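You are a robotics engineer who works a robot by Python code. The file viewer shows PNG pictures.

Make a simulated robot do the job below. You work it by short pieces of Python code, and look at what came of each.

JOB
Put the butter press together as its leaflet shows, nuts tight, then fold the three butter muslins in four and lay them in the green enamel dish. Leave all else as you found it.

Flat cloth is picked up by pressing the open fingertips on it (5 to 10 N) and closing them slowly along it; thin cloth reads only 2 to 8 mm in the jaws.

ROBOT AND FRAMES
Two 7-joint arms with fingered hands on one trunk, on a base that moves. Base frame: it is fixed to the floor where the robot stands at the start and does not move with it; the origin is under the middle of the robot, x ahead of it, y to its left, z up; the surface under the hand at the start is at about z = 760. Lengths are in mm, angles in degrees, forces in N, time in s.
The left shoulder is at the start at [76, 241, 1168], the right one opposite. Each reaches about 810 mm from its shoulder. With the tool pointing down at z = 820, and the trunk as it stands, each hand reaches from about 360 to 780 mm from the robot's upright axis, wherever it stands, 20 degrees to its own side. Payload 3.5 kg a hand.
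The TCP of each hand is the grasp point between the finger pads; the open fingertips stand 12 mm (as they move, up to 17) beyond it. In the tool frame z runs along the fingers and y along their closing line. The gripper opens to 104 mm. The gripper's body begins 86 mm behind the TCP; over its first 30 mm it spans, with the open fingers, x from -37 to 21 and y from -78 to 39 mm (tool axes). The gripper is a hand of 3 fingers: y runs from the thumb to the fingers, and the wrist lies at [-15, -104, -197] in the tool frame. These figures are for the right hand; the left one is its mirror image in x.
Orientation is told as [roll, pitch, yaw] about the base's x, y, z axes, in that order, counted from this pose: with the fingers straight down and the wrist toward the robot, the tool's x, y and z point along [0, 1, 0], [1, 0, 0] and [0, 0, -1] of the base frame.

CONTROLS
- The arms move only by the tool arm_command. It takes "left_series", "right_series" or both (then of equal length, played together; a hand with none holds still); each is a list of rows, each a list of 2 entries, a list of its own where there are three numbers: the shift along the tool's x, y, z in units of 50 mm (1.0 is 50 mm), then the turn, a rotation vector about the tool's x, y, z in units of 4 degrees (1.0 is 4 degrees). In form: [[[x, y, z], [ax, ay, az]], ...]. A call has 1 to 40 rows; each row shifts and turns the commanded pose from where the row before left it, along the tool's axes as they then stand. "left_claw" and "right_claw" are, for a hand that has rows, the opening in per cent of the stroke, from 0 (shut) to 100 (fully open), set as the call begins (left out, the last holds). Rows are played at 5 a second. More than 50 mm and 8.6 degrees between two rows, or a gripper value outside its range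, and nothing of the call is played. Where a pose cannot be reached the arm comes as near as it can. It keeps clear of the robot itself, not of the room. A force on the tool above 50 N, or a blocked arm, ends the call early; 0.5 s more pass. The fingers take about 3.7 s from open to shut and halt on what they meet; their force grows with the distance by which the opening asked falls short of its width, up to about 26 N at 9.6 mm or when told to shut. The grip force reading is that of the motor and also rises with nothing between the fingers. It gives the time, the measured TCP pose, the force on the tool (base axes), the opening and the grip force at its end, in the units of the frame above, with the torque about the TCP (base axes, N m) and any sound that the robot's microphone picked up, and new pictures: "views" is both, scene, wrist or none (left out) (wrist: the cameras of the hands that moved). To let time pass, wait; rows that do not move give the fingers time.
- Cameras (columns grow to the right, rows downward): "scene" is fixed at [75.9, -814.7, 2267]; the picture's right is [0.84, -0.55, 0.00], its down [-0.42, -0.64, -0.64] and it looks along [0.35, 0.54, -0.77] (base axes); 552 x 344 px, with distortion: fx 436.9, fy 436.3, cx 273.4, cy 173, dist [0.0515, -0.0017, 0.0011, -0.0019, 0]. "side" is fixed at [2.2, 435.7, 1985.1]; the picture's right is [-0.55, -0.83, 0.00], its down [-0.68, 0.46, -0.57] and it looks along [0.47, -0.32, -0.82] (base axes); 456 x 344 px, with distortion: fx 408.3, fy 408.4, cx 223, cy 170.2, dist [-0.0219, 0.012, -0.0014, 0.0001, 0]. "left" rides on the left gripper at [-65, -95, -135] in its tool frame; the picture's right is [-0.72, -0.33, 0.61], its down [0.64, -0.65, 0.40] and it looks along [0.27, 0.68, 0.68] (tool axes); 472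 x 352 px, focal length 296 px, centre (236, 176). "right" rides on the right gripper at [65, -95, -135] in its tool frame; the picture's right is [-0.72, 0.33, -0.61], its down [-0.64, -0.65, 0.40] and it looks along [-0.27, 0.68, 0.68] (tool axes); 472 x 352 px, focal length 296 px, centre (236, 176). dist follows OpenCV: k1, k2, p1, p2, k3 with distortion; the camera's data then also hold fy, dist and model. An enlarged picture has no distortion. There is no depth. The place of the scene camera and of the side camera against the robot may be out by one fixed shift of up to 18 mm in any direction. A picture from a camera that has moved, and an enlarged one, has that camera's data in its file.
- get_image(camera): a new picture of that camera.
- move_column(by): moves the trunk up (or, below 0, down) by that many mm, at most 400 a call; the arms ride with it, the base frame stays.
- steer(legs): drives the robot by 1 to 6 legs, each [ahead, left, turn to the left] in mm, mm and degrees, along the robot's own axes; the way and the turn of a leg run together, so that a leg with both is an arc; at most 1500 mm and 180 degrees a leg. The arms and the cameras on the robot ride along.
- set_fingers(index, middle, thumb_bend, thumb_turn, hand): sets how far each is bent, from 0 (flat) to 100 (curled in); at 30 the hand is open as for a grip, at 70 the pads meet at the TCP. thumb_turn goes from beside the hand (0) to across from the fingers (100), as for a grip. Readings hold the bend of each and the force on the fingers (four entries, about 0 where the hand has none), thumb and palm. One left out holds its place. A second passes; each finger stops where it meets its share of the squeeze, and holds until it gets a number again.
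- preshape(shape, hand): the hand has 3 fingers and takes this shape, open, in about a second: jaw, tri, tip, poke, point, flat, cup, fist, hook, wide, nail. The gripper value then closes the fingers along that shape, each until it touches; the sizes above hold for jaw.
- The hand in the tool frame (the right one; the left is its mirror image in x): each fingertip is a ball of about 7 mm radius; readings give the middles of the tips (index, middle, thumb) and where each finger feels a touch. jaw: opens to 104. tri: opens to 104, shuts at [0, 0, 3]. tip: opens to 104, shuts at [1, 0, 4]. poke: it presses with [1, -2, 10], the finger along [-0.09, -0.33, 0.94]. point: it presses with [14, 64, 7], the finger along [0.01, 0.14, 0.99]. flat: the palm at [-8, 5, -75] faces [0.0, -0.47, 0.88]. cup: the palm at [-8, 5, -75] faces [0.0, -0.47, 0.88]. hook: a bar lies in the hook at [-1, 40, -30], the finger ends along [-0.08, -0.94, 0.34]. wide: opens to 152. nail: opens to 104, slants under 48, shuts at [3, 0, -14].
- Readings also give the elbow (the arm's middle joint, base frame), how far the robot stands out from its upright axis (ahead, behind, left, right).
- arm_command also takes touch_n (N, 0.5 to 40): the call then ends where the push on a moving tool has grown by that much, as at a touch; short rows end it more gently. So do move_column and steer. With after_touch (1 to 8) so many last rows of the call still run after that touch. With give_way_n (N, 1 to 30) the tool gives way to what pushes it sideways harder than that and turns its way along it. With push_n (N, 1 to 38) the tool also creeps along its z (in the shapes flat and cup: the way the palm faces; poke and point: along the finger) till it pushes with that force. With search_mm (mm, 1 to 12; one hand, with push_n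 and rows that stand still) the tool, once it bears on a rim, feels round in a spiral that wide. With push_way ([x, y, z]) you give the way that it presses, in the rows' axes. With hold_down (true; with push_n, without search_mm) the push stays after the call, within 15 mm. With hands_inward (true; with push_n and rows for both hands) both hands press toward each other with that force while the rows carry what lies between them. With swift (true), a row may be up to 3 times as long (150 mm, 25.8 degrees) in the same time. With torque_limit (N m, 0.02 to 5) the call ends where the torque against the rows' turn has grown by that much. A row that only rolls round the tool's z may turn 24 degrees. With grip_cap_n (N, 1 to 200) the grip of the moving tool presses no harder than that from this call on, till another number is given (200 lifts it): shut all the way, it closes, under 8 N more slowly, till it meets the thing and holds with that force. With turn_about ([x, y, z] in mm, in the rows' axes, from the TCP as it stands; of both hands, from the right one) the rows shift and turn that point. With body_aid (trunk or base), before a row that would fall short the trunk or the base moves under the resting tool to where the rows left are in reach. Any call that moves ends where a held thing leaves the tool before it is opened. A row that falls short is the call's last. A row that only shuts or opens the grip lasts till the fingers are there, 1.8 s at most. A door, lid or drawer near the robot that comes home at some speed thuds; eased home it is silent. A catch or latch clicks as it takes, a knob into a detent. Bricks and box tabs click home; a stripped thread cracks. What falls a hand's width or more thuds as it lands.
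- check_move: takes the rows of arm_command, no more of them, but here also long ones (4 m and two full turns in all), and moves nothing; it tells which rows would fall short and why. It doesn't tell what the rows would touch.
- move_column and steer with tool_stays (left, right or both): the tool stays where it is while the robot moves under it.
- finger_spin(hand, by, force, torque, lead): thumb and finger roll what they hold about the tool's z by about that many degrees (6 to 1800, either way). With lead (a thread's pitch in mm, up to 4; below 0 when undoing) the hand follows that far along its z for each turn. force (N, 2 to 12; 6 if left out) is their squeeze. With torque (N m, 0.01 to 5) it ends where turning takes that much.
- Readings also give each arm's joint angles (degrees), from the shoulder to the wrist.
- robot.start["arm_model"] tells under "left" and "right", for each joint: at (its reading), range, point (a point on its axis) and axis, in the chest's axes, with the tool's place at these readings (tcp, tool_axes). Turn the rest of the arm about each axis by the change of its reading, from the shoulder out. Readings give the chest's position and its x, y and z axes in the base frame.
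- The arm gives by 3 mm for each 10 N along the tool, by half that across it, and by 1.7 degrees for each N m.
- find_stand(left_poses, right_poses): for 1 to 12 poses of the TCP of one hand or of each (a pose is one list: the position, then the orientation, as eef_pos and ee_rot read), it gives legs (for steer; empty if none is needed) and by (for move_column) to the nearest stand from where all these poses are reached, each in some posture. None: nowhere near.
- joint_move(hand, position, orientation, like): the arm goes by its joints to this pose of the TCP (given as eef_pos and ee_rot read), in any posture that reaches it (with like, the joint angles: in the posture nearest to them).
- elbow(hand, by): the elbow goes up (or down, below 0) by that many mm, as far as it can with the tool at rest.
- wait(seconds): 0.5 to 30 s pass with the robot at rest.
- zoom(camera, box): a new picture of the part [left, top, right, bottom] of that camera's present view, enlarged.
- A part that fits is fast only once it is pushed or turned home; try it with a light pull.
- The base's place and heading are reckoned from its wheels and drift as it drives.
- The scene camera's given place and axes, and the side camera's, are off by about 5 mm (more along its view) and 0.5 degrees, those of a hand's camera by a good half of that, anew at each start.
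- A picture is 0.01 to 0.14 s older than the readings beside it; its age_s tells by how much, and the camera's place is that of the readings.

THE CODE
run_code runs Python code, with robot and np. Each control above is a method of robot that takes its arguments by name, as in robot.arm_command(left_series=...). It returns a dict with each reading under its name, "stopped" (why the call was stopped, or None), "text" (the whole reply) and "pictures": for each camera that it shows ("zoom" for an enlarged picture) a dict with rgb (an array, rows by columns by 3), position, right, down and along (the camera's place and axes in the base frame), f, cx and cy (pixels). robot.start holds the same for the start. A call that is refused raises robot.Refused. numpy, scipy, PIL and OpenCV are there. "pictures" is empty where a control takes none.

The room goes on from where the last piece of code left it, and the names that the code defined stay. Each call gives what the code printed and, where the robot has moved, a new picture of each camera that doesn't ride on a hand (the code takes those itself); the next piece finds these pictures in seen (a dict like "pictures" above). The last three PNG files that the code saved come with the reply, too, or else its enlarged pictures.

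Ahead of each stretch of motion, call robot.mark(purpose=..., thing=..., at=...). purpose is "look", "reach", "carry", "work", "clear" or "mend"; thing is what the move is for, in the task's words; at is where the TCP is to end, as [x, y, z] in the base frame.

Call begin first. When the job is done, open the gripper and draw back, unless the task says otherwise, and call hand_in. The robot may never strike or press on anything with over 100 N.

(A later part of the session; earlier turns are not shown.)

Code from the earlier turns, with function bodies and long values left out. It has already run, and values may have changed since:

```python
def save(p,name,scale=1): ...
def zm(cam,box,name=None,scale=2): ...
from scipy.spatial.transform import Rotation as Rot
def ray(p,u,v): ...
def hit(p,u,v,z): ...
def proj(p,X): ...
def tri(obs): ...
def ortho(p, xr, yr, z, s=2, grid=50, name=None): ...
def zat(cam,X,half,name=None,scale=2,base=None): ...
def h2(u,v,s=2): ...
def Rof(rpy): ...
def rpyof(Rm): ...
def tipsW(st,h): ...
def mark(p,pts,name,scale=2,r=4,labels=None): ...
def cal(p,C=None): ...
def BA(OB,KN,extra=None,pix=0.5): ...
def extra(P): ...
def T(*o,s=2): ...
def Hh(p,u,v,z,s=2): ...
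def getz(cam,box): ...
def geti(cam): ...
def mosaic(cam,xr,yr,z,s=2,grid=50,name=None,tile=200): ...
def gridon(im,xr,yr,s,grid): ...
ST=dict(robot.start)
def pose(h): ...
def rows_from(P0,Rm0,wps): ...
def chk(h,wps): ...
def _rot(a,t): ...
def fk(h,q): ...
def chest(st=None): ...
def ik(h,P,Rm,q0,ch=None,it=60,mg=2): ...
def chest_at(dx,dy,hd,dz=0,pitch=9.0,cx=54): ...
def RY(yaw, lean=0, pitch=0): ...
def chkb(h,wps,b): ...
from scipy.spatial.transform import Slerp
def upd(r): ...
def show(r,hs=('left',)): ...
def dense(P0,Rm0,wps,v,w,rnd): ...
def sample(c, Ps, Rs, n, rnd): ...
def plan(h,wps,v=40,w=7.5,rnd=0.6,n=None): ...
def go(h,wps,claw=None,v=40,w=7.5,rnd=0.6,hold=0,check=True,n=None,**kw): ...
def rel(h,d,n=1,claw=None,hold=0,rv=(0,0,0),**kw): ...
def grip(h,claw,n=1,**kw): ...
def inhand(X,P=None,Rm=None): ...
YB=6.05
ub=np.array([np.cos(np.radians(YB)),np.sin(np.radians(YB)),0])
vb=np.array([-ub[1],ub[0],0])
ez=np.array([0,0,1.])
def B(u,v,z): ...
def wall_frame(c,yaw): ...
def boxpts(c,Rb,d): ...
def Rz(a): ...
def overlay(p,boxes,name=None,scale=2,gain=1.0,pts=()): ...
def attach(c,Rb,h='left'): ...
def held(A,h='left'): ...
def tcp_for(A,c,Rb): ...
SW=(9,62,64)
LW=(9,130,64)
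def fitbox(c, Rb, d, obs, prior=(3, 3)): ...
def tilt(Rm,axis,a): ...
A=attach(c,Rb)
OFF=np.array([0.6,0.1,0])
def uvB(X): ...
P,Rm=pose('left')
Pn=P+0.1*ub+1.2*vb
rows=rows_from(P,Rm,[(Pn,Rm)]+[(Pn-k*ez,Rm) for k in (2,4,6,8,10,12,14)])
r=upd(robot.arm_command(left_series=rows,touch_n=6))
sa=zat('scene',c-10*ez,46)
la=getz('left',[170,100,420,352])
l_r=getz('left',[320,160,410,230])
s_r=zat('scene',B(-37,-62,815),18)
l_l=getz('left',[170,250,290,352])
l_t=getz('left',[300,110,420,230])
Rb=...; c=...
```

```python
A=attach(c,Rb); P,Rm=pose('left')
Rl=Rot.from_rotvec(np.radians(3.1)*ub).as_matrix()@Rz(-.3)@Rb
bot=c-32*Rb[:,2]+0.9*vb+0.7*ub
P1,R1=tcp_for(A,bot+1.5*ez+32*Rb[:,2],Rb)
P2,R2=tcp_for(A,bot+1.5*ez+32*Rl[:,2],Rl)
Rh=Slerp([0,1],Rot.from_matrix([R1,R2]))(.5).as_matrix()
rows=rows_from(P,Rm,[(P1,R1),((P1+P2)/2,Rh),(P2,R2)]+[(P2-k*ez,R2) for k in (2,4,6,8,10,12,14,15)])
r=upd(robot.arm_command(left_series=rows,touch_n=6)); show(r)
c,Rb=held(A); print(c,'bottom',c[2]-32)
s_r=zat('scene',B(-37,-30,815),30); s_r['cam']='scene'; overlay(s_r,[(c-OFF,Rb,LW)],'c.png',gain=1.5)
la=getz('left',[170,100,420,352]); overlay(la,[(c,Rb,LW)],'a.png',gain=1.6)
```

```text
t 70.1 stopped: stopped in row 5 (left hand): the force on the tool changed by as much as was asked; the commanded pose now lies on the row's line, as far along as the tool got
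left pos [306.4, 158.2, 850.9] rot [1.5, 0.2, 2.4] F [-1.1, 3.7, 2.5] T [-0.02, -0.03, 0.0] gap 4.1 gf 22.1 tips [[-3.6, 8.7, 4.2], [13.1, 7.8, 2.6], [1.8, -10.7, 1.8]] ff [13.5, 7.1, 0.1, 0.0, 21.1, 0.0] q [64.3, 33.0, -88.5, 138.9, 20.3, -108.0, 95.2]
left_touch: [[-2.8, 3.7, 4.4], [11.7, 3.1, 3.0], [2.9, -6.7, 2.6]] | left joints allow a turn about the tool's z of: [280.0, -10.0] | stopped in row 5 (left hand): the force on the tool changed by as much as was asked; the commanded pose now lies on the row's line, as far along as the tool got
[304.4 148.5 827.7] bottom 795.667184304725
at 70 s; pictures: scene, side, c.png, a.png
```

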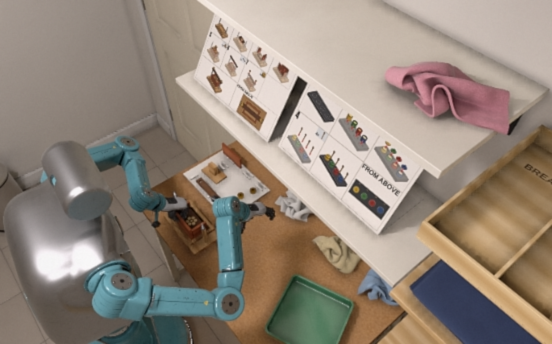

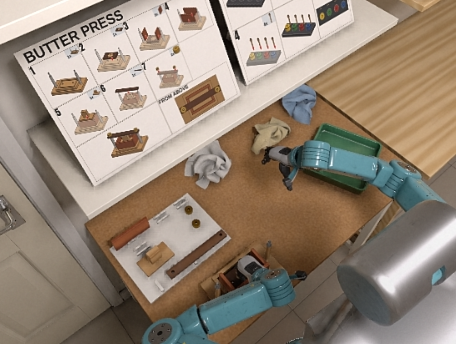

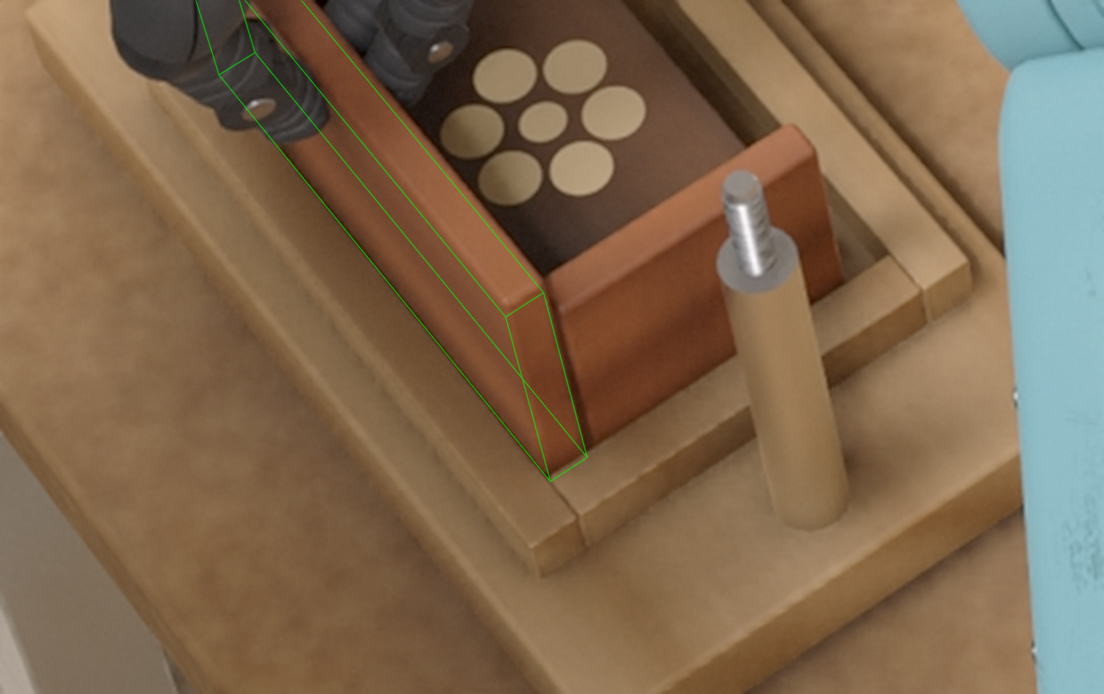

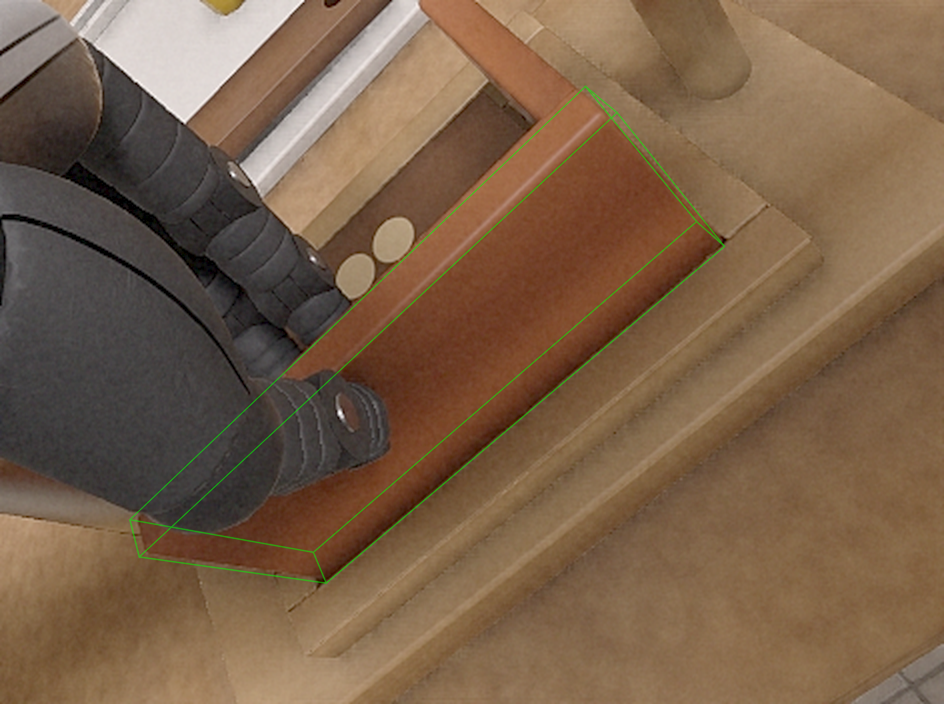

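```python
P,Rm=pose('left'); Pn=P+2.2*vb+0.6*ez
rows=rows_from(P,Rm,[(Pn,Rm),(Pn,Rm)]+[(Pn-k*ez+min(k,4)*.1*vb,Rm) for k in (2,4,6,8,10,12,14,15)])
r=upd(robot.arm_command(left_series=rows,touch_n=8)); show(r)
c,Rb=held(A); print(c,'bottom',c[2]-32)
s_r=zat('scene',B(-37,-30,815),30); s_r['cam']='scene'; overlay(s_r,[(c-OFF,Rb,LW)],'c.png',gain=1.5)
la=getz('left',[170,100,420,352]); overlay(la,[(c,Rb,LW)],'a.png',gain=1.6)
```

```text
t 72.6 stopped: stopped in row 10 (left hand): the force on the tool changed by as much as was asked; the commanded pose now lies on the row's line, as far along as the tool got
left pos [306.2, 158.3, 841.0] rot [1.5, 0.2, 2.3] F [0.0, 0.1, 2.0] T [-0.04, 0.03, 0.0] gap 4.1 gf 22.0 tips [[-3.6, 8.7, 4.2], [12.0, 7.1, 3.1], [1.8, -10.7, 1.8]] ff [13.3, 7.7, 0.0, 0.1, 21.0, 0.0] q [63.2, 33.4, -89.5, 138.0, 18.4, -106.5, 95.1]
left_touch: [[-4.0, 3.9, 4.8], [12.1, 3.1, 3.1], [2.0, -7.2, 2.0]] | left joints allow a turn about the tool's z of: [280.0, -10.0] | stopped in row 10 (left hand): the force on the tool changed by as much as was asked; the commanded pose now lies on the row's line, as far along as the tool got
[304.1 148.6 817.8] bottom 785.767184304725
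at 73 s; pictures: scene, side, c.png, a.png
```

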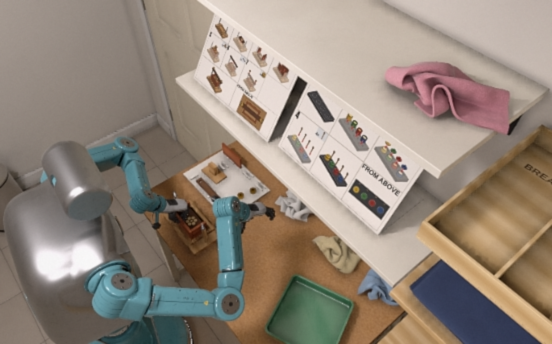

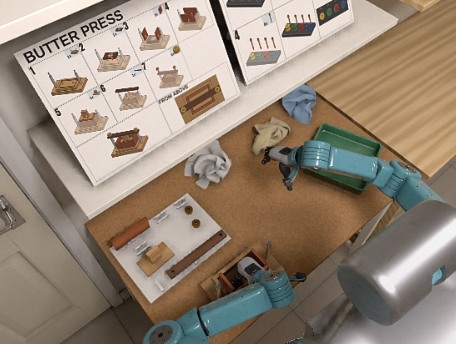

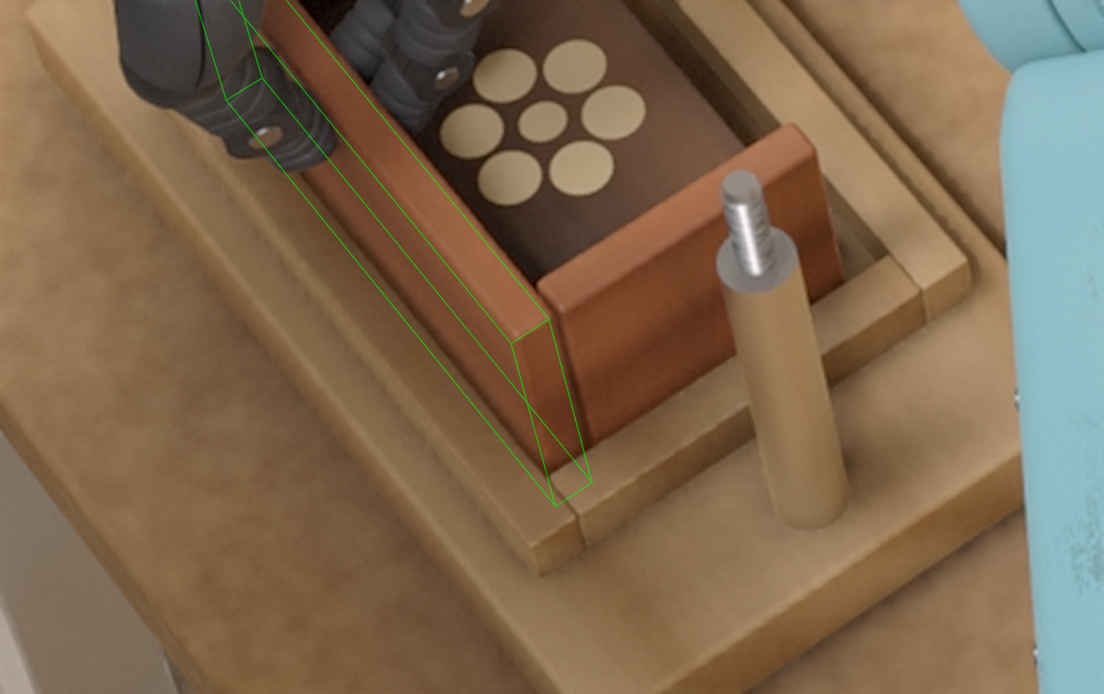

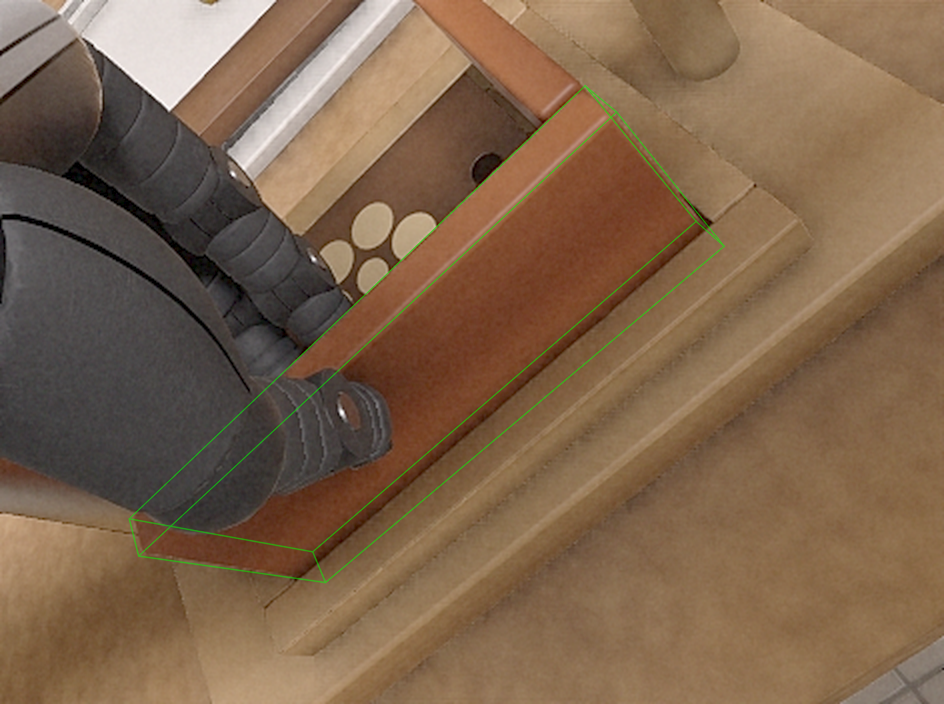

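```python
P,Rm=pose('left')
robot.mark(purpose='clear',thing='first long wall of the butter press',at=(P+30*ez).tolist())
r=grip('left',21)
r=go('left',[(P+32*ez+2*ub,Rm)],v=20,rnd=.3)
c4,n4,t4=wall_frame([648.6,371.3,834],7.4); G4=c4-1*t4-8*ez; R4=RY(7.4)
robot.mark(purpose='reach',thing='second long wall of the butter press',at=G4.tolist())
r=go('left',[(B(90,8,880),RY(6)),([615,355,885],R4),(G4+32*ez,R4)],claw=23,v=[35,45,25])
lb=getz('left',[150,130,420,352]); overlay(lb,[(c4-32*ez,Rz(7.4),LW)],'a.png')
bx=[(B(0,-60,815.5),Rz(YB-90),SW),(B(0,60,815.5),Rz(YB-90),SW),(B(-36.9,0,815.5),Rz(YB),LW)]
da=zat('side',B(0,0,820),36); da['cam']='side'; overlay(da,bx,'c.png',gain=1.3)
sa=zat('scene',B(0,0,820),46); sa['cam']='scene'; overlay(sa,bx,'b.png',gain=1.3)
```

```text
t 74.1 stopped: None
left pos [306.2, 158.4, 840.5] rot [1.5, 0.2, 2.3] F [0.1, 0.0, -0.2] T [0.01, -0.02, 0.01] gap 22.9 gf 0.0 tips [[-4.7, 16.6, 4.4], [11.2, 17.5, 4.0], [-0.6, -18.5, 3.3]] ff [0.0, 0.0, 0.0, 0.0, 0.0, 0.0] q [63.1, 33.4, -89.5, 137.9, 18.4, -106.5, 95.1]
left_mean force: [0.15, -0.01, 0.85] | right_mean force: [-0.25, 0.15, -0.34] | left joints allow a turn about the tool's z of: [280.0, -10.0]
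t 75.2 stopped: None
left pos [308.1, 159.0, 873.2] rot [1.5, 0.2, 2.3] F [0.1, -0.6, -0.5] T [0.09, -0.05, 0.01] gap 23.2 gf 0.0 tips [[-5.9, 18.1, 4.1], [11.2, 17.5, 4.0], [-0.6, -18.5, 3.3]] ff [0.0, 0.1, 0.0, 0.0, 0.1, 0.0] q [65.5, 32.6, -84.7, 140.9, 24.0, -110.9, 94.1]
left joints allow a turn about the tool's z of: [280.0, -60.0]
t 78.3 stopped: None
left pos [647.7, 372.3, 856.9] rot [-0.2, 0.2, 7.7] F [0.1, -0.6, -0.1] T [0.1, -0.01, 0.02] gap 24.3 gf 0.0 tips [[-6.2, 18.8, 4.3], [10.5, 18.8, 4.4], [-0.6, -18.5, 3.3]] ff [0.1, 0.0, 0.1, 0.0, 0.0, 0.1] q [78.4, 32.8, -71.0, 54.3, 52.2, -53.8, 34.1]
left joints allow a turn about the tool's z of: [30.0, -50.0]
at 78 s; pictures: scene, side, a.png, c.png, b.png
```

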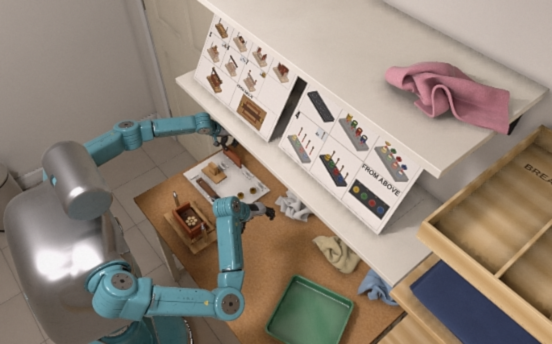

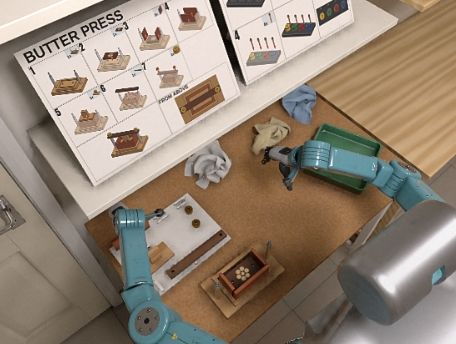

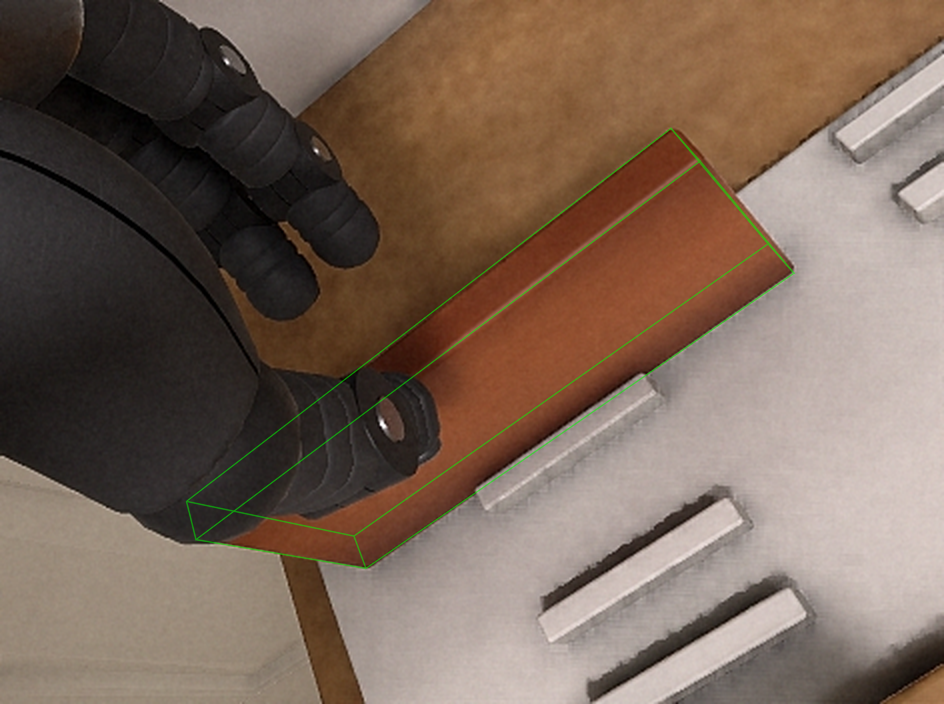

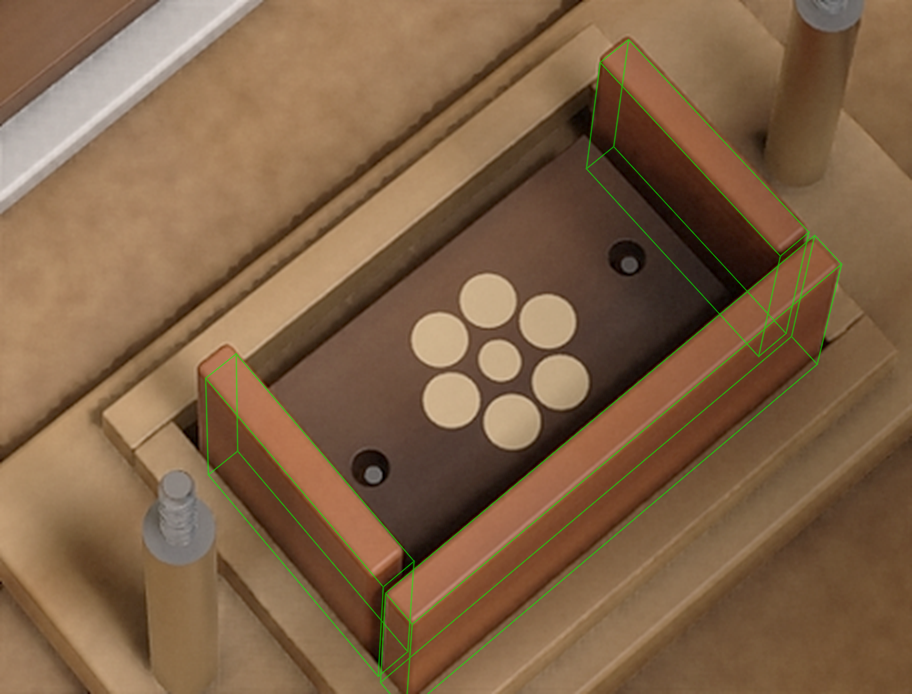

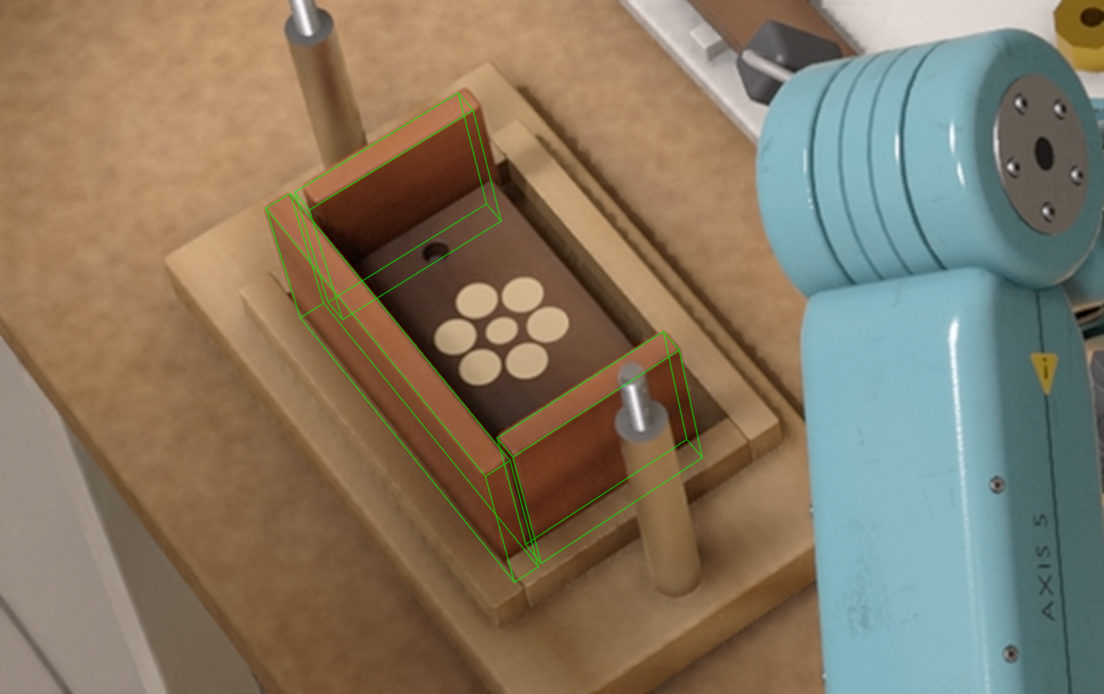

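```python
c4=c4-0.6*t4; G4=c4-1*t4-8*ez-0.5*n4
r=go('left',[(G4,R4)],v=12,rnd=.4)
r=grip('left',0,n=2,grip_cap_n=22)
A=attach(c4-32*ez,Rz(7.4)); LW=(9,129.5,64)
Pt,Rt=tcp_for(A,B(36.9,0,815.5)+OFF,Rz(YB))
robot.mark(purpose='carry',thing='second long wall of the butter press',at=Pt.tolist())
P,Rm=pose('left')
r=go('left',[(P+[0,0,20],Rm),(P+[-15,-25,80],Rm),(Pt+150*ub+25*vb+74*ez,Rt),(Pt+50*ub+45*ez,Rt),(Pt+9*ub+22*ez,Rt)],v=[15,35,45,35,18],rnd=.5)
c,Rb=held(A); print(c,ST['left_elbow'])
la=getz('left',[170,100,420,352]); overlay(la,[(c,Rb,LW)],'a.png',gain=1.6)
sa=zat('scene',c-10*ez,40); sa['cam']='scene'; overlay(sa,[(c-OFF,Rb,LW)],'b.png',gain=1.5)
da=zat('side',c-10*ez,38); da['cam']='side'; overlay(da,[(c-OFF,Rb,LW)],'c.png',gain=1.5)
```

```text
t 79.6 stopped: None
left pos [648.1, 369.5, 825.7] rot [0.3, -0.1, 7.2] F [-0.1, -0.2, 0.0] T [0.05, -0.02, 0.01] gap 24.3 gf 0.0 tips [[-6.2, 18.8, 4.3], [10.5, 18.8, 4.4], [-0.6, -18.5, 3.3]] ff [0.0, 0.0, 0.1, 0.1, 0.0, 0.0] q [75.7, 30.6, -71.2, 50.7, 50.6, -49.7, 33.7]
left joints allow a turn about the tool's z of: [30.0, -50.0]
t 81.5 stopped: None
left pos [648.3, 369.6, 825.7] rot [0.3, -0.2, 7.3] F [1.1, -0.2, 0.2] T [0.09, -0.02, 0.06] gap 4.1 gf 21.9 tips [[-10.0, 7.6, 3.2], [11.7, 9.9, 3.6], [-0.9, -9.3, 3.2]] ff [15.1, 7.6, 0.0, 0.0, 21.9, 0.0] q [75.7, 30.7, -71.2, 50.7, 50.5, -49.7, 33.8]
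left_mean force: [0.39, -0.1, 0.12] | left_touch: [[-8.9, 4.1, 4.0], [11.6, 4.8, 4.0], [-1.2, -5.9, 2.3]] | right_mean force: [0.41, 0.38, -0.37] | left joints allow a turn about the tool's z of: [30.0, -50.0]
t 84.9 stopped: None
left pos [387.5, 155.6, 863.0] rot [-0.1, 0.0, 5.9] F [0.1, 0.1, -0.5] T [0.01, 0.03, -0.01] gap 4.7 gf 22.5 tips [[-1.7, 9.1, 3.6], [11.6, 9.4, 3.2], [1.5, -9.9, 2.7]] ff [15.4, 6.9, 0.0, 0.0, 22.1, 0.0] q [69.4, 32.7, -82.5, 125.5, 27.2, -98.6, 90.3]
left_touch: [[-0.5, 5.0, 3.9], [10.7, 3.8, 2.9], [2.6, -4.7, 2.7]] | left joints allow a turn about the tool's z of: [250.0, -80.0]
[387.8 156.5 839.3] [254.0, 438.0, 1040.0]
at 85 s; pictures: scene, side, a.png, b.png, c.png
```

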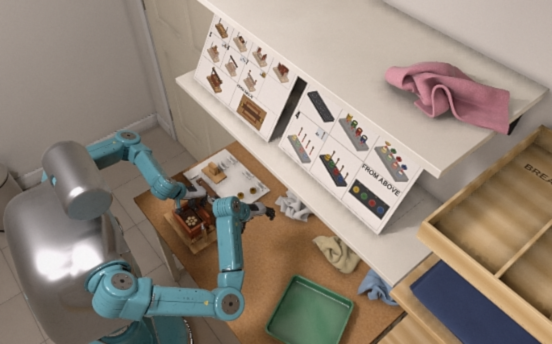

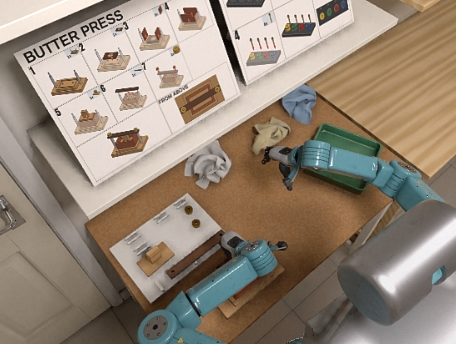

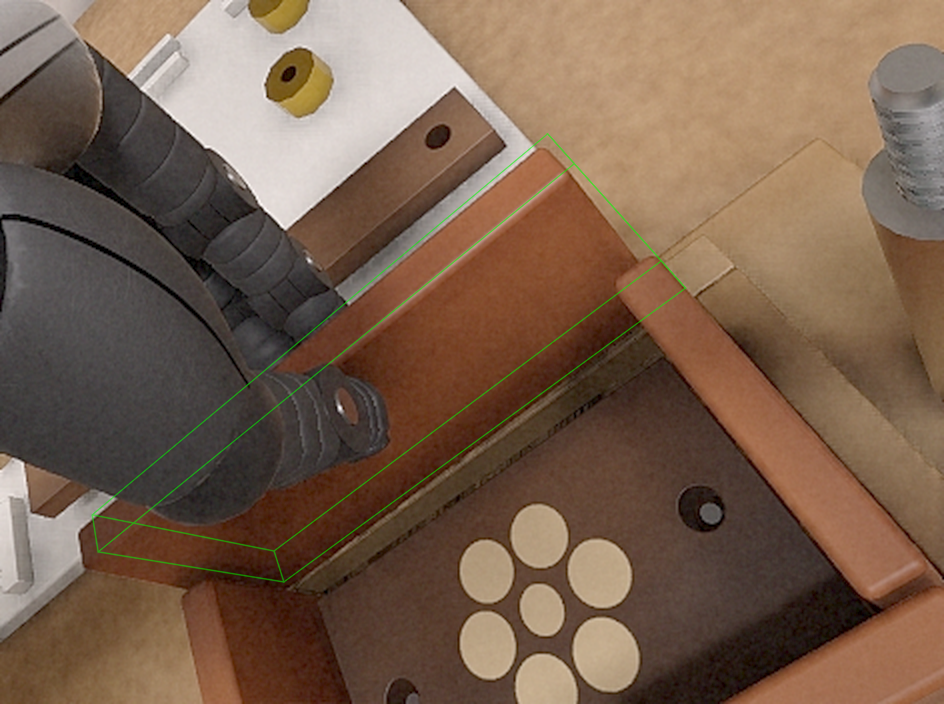

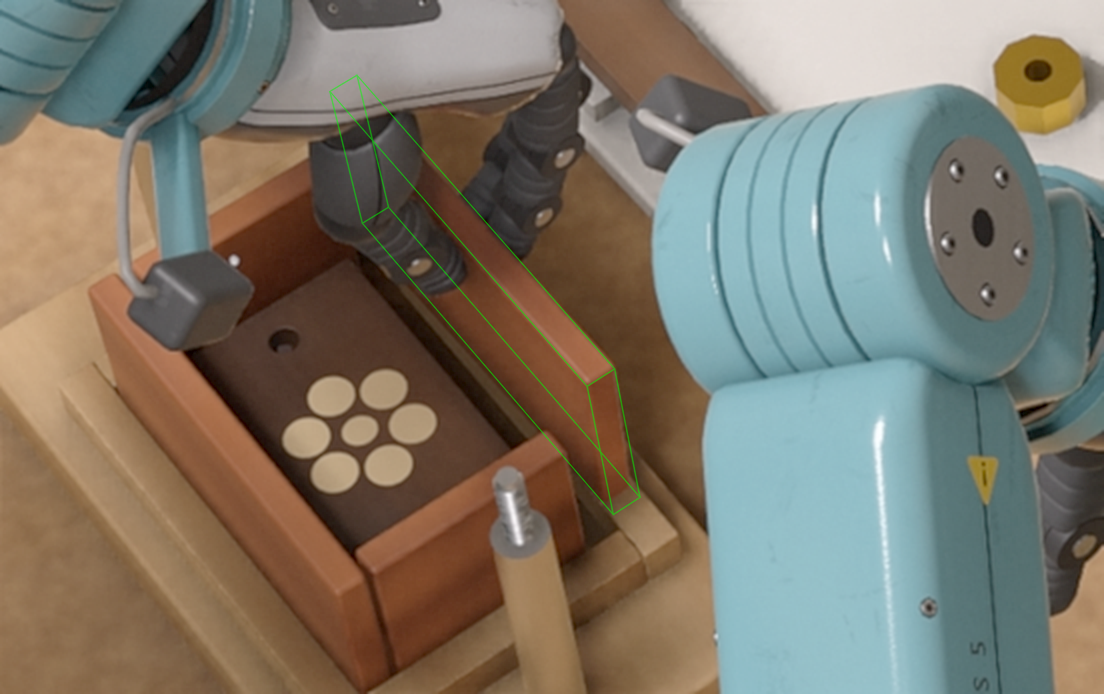

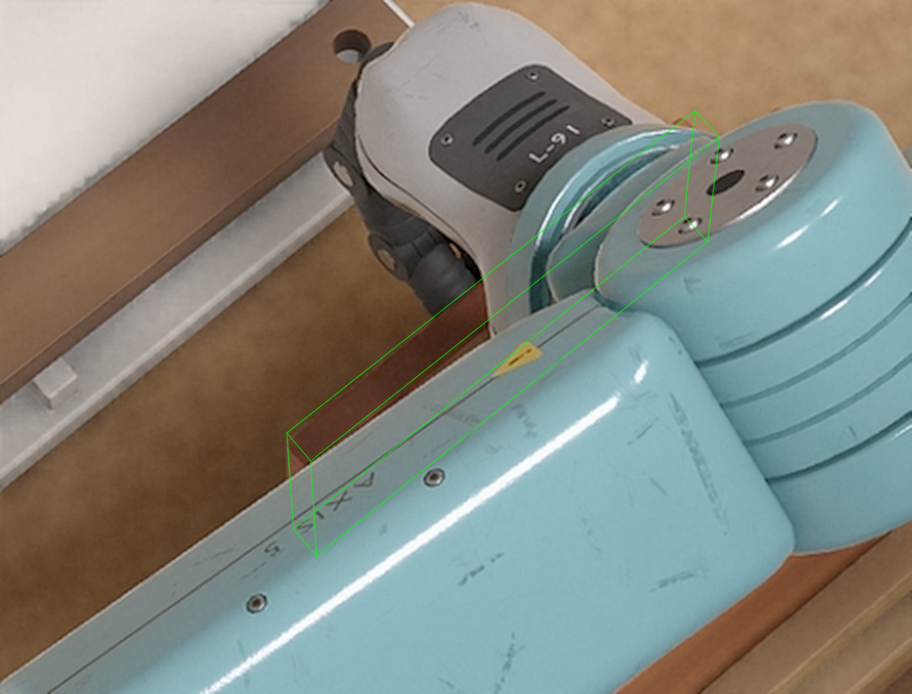

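```python
c,Rb=fitbox(c,Rb,LW,[(la,(1,-1,1),541,145),(la,(-1,-1,1),569,173),(la,(1,1,1),78,533),(la,(-1,1,1),83,570),(sa,(-1,-1,1),588,378),(sa,(1,-1,1),612,363),(sa,(-1,-1,-1),609,511),(sa,(1,-1,-1),635,496)],prior=(5,6))
print(uvB(c),c,Rot.from_matrix(Rz(-YB)@Rb).as_rotvec(degrees=True)); print([ (uvB(x).tolist(),round(float(x[2]),1)) for x in boxpts(c,Rb,LW)])
l_l=getz('left',[165,265,285,352]); l_t=getz('left',[290,130,420,240])
GR=(B(0,0,791)+OFF,Rz(YB),(85.4,131.4,14))
overlay(l_l,[(c,Rb,LW),GR],'a.png',gain=1.8); overlay(l_t,[(c,Rb,LW),GR],'b.png',gain=1.8)
s_r=zat('scene',B(42,-60,825),20); s_r['cam']='scene'; overlay(s_r,[(c-OFF,Rb,LW),(B(0,0,791),Rz(YB),(85.4,131.4,14))],'c.png',gain=1.5);
```

```text
fit [-2.35, 2.63, 1.05, 2.34, 0.77, 2.2] rms 1.07
[43.7  1.9] [385.5 159.2 840.3] [2.  0.7 2.2]
[([41.2, -61.9], 806.1), ([42.1, -64.1], 870.1), ([36.4, 67.5], 810.7), ([37.2, 65.2], 874.7), ([50.2, -61.5], 806.0), ([51.1, -63.8], 870.0), ([45.4, 67.8], 810.6), ([46.2, 65.6], 874.5)]
at 85 s; pictures: a.png, b.png, c.png
```

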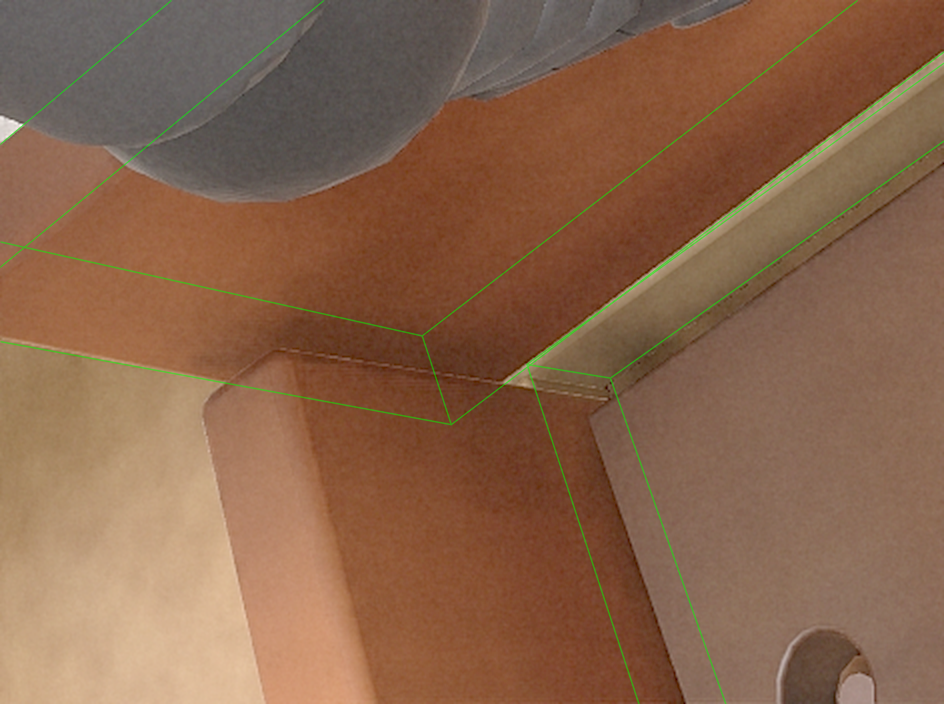

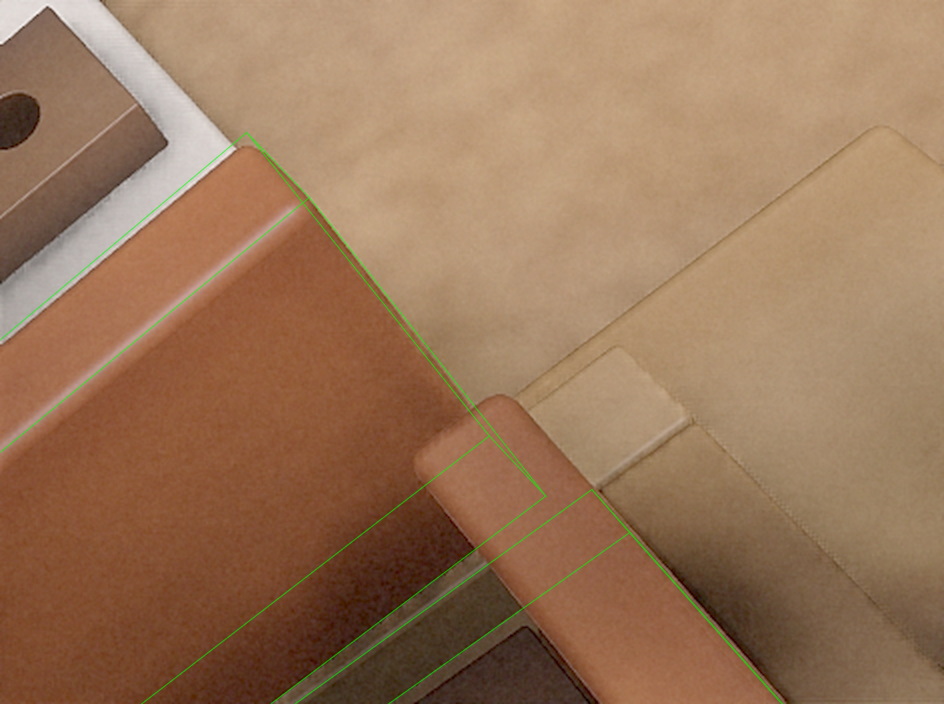

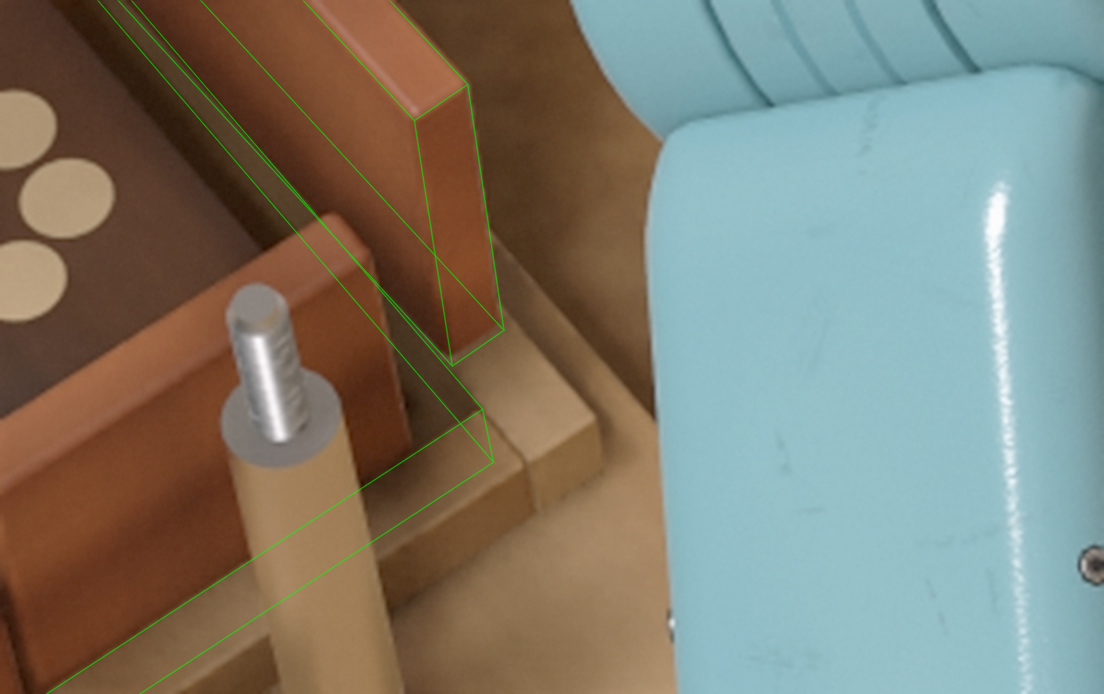

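```python
A=attach(c,Rb)
Pt,Rt=tcp_for(A,B(37.0,0,815.5)+OFF,Rz(YB)); print(Pt,rpyof(Rt))
r=go('left',[(Pt+4*ub+19*ez,Rt),(Pt+17.5*ez,Rt)],v=[4,2],w=1.2,rnd=0)
c,Rb=held(A); print(uvB(c),'bottom',c[2]-32)
la=getz('left',[170,100,420,352]); overlay(la,[(c,Rb,LW)],'a.png',gain=1.7)
s_r=zat('scene',B(38,-60,825),20); s_r['cam']='scene'; overlay(s_r,[(c-OFF,Rb,LW),(B(0,0,791),Rz(YB),(85.4,131.4,14))],'c.png',gain=1.5)
d_l=zat('side',B(38,55,825),20); d_l['cam']='side'; overlay(d_l,[(c-OFF,Rb,LW),(B(0,0,791),Rz(YB),(85.4,131.4,14))],'b.png',gain=1.5);
```

```text
[380.5 153.7 838.3] [-2.1 -0.8  3.8]
t 86.4 stopped: None
left pos [380.9, 153.8, 855.7] rot [-1.7, -1.0, 3.7] F [0.2, -0.2, -0.8] T [0.06, 0.0, -0.03] gap 4.3 gf 21.8 tips [[-0.4, 9.1, 4.6], [11.3, 8.6, 3.7], [2.9, -10.1, 1.7]] ff [16.8, 7.2, 0.1, 0.0, 22.3, 0.1] q [67.7, 34.5, -83.5, 127.4, 24.3, -95.6, 90.2]
left_touch: [[-1.7, 4.8, 4.2], [10.2, 5.8, 2.9], [3.9, -5.6, 2.8]] | left joints allow a turn about the tool's z of: [250.0, -80.0]
[37.5  0.2] bottom 800.9193183355312
at 86 s; pictures: scene, side, a.png, c.png, b.png
```

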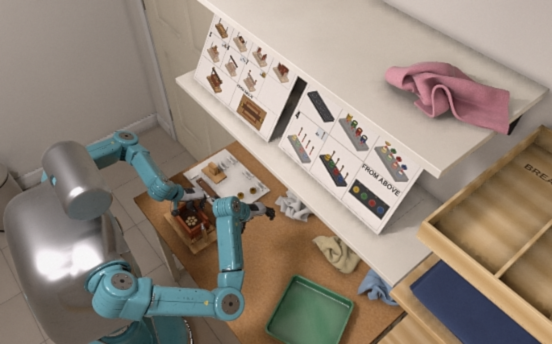

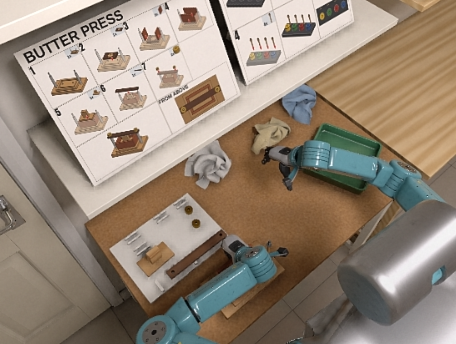

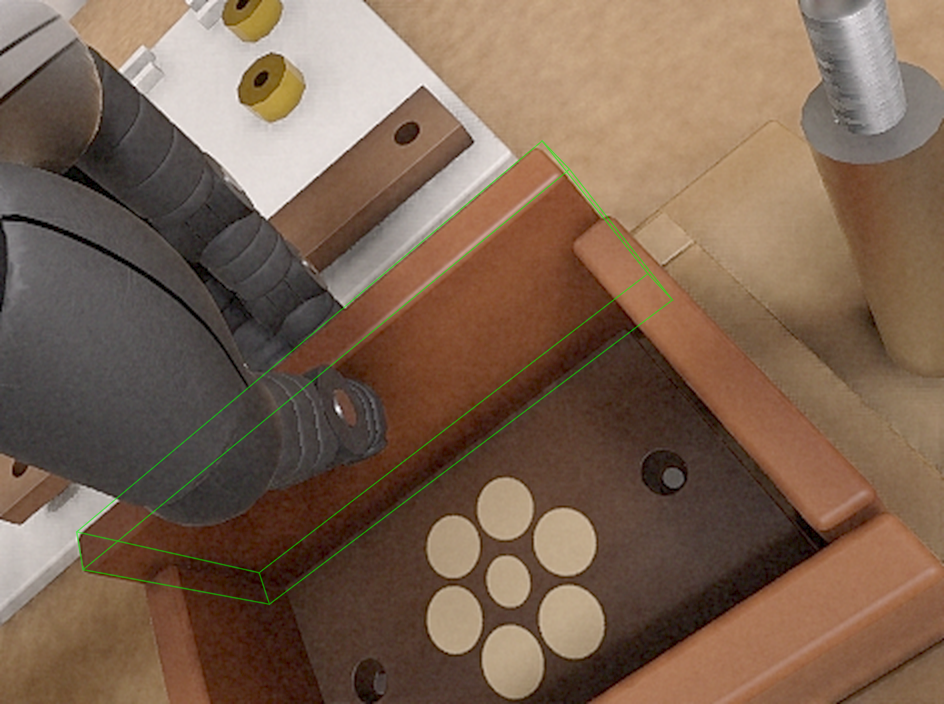

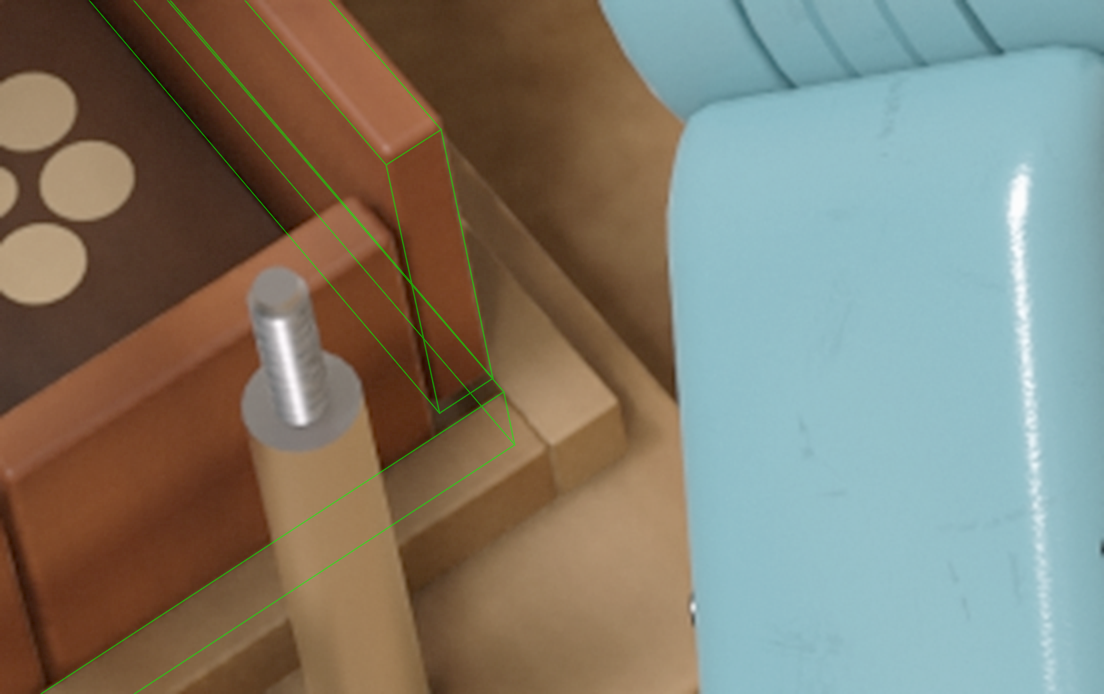

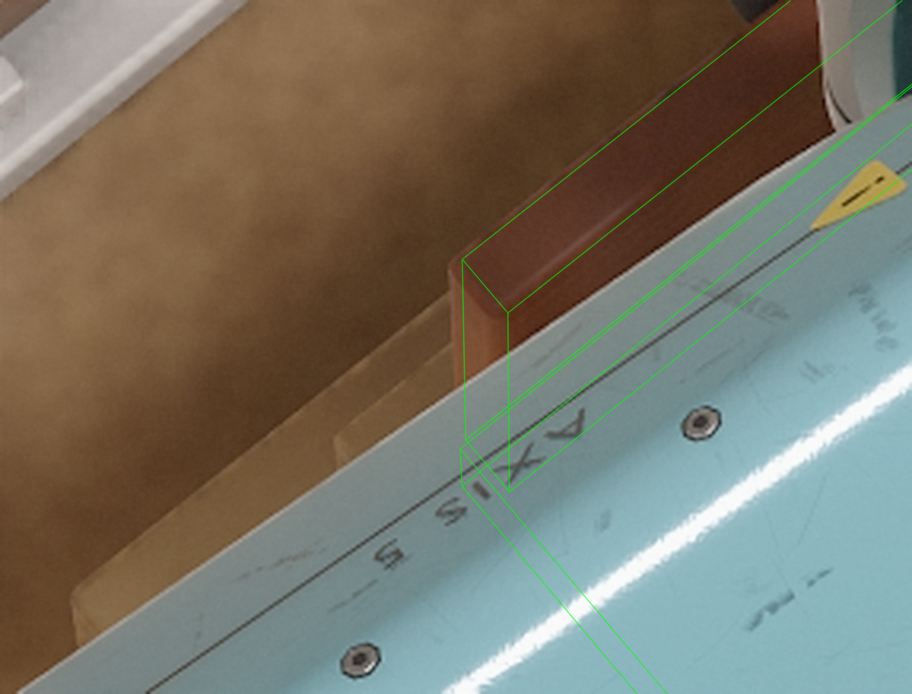

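```python
P,Rm=pose('left'); Pn=P-0.8*vb-0.7*ub
rows=rows_from(P,Rm,[(Pn,Rm)]+[(Pn-k*ez,Rm) for k in (2,4,6,9,12,15,18,21)])
r=upd(robot.arm_command(left_series=rows,touch_n=5)); show(r)
c,Rb=held(A); print(uvB(c),'bottom',c[2]-32)
la=getz('left',[170,100,420,352]); overlay(la,[(c,Rb,LW)],'a.png',gain=1.7)
s_r=zat('scene',B(38,-60,825),20); s_r['cam']='scene'; overlay(s_r,[(c-OFF,Rb,LW)],'c.png',gain=1.5)
d_l=zat('side',B(38,55,825),20); d_l['cam']='side'; overlay(d_l,[(c-OFF,Rb,LW)],'b.png',gain=1.5);
```

```text
t 88.8 stopped: stopped in row 9 (left hand): the force on the tool changed by as much as was asked; the commanded pose now lies on the row's line, as far along as the tool got
left pos [380.2, 152.8, 839.5] rot [-1.8, -1.0, 3.8] F [-0.1, 0.2, 0.5] T [-0.02, -0.04, 0.03] gap 5.0 gf 21.4 tips [[-4.2, 8.9, 4.0], [11.7, 9.2, 2.9], [2.2, -9.1, 1.4]] ff [15.4, 6.0, 0.0, 0.0, 21.5, 0.1] q [65.8, 34.2, -84.6, 125.8, 21.7, -94.0, 90.4]
left_touch: [[-4.3, 5.5, 4.1], [11.9, 3.8, 2.8], [1.8, -5.2, 1.9]] | left joints allow a turn about the tool's z of: [250.0, -80.0] | stopped in row 9 (left hand): the force on the tool changed by as much as was asked; the commanded pose now lies on the row's line, as far along as the tool got
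[36.7 -0.8] bottom 784.7139326628267
at 89 s; pictures: scene, side, a.png, c.png, b.png
```

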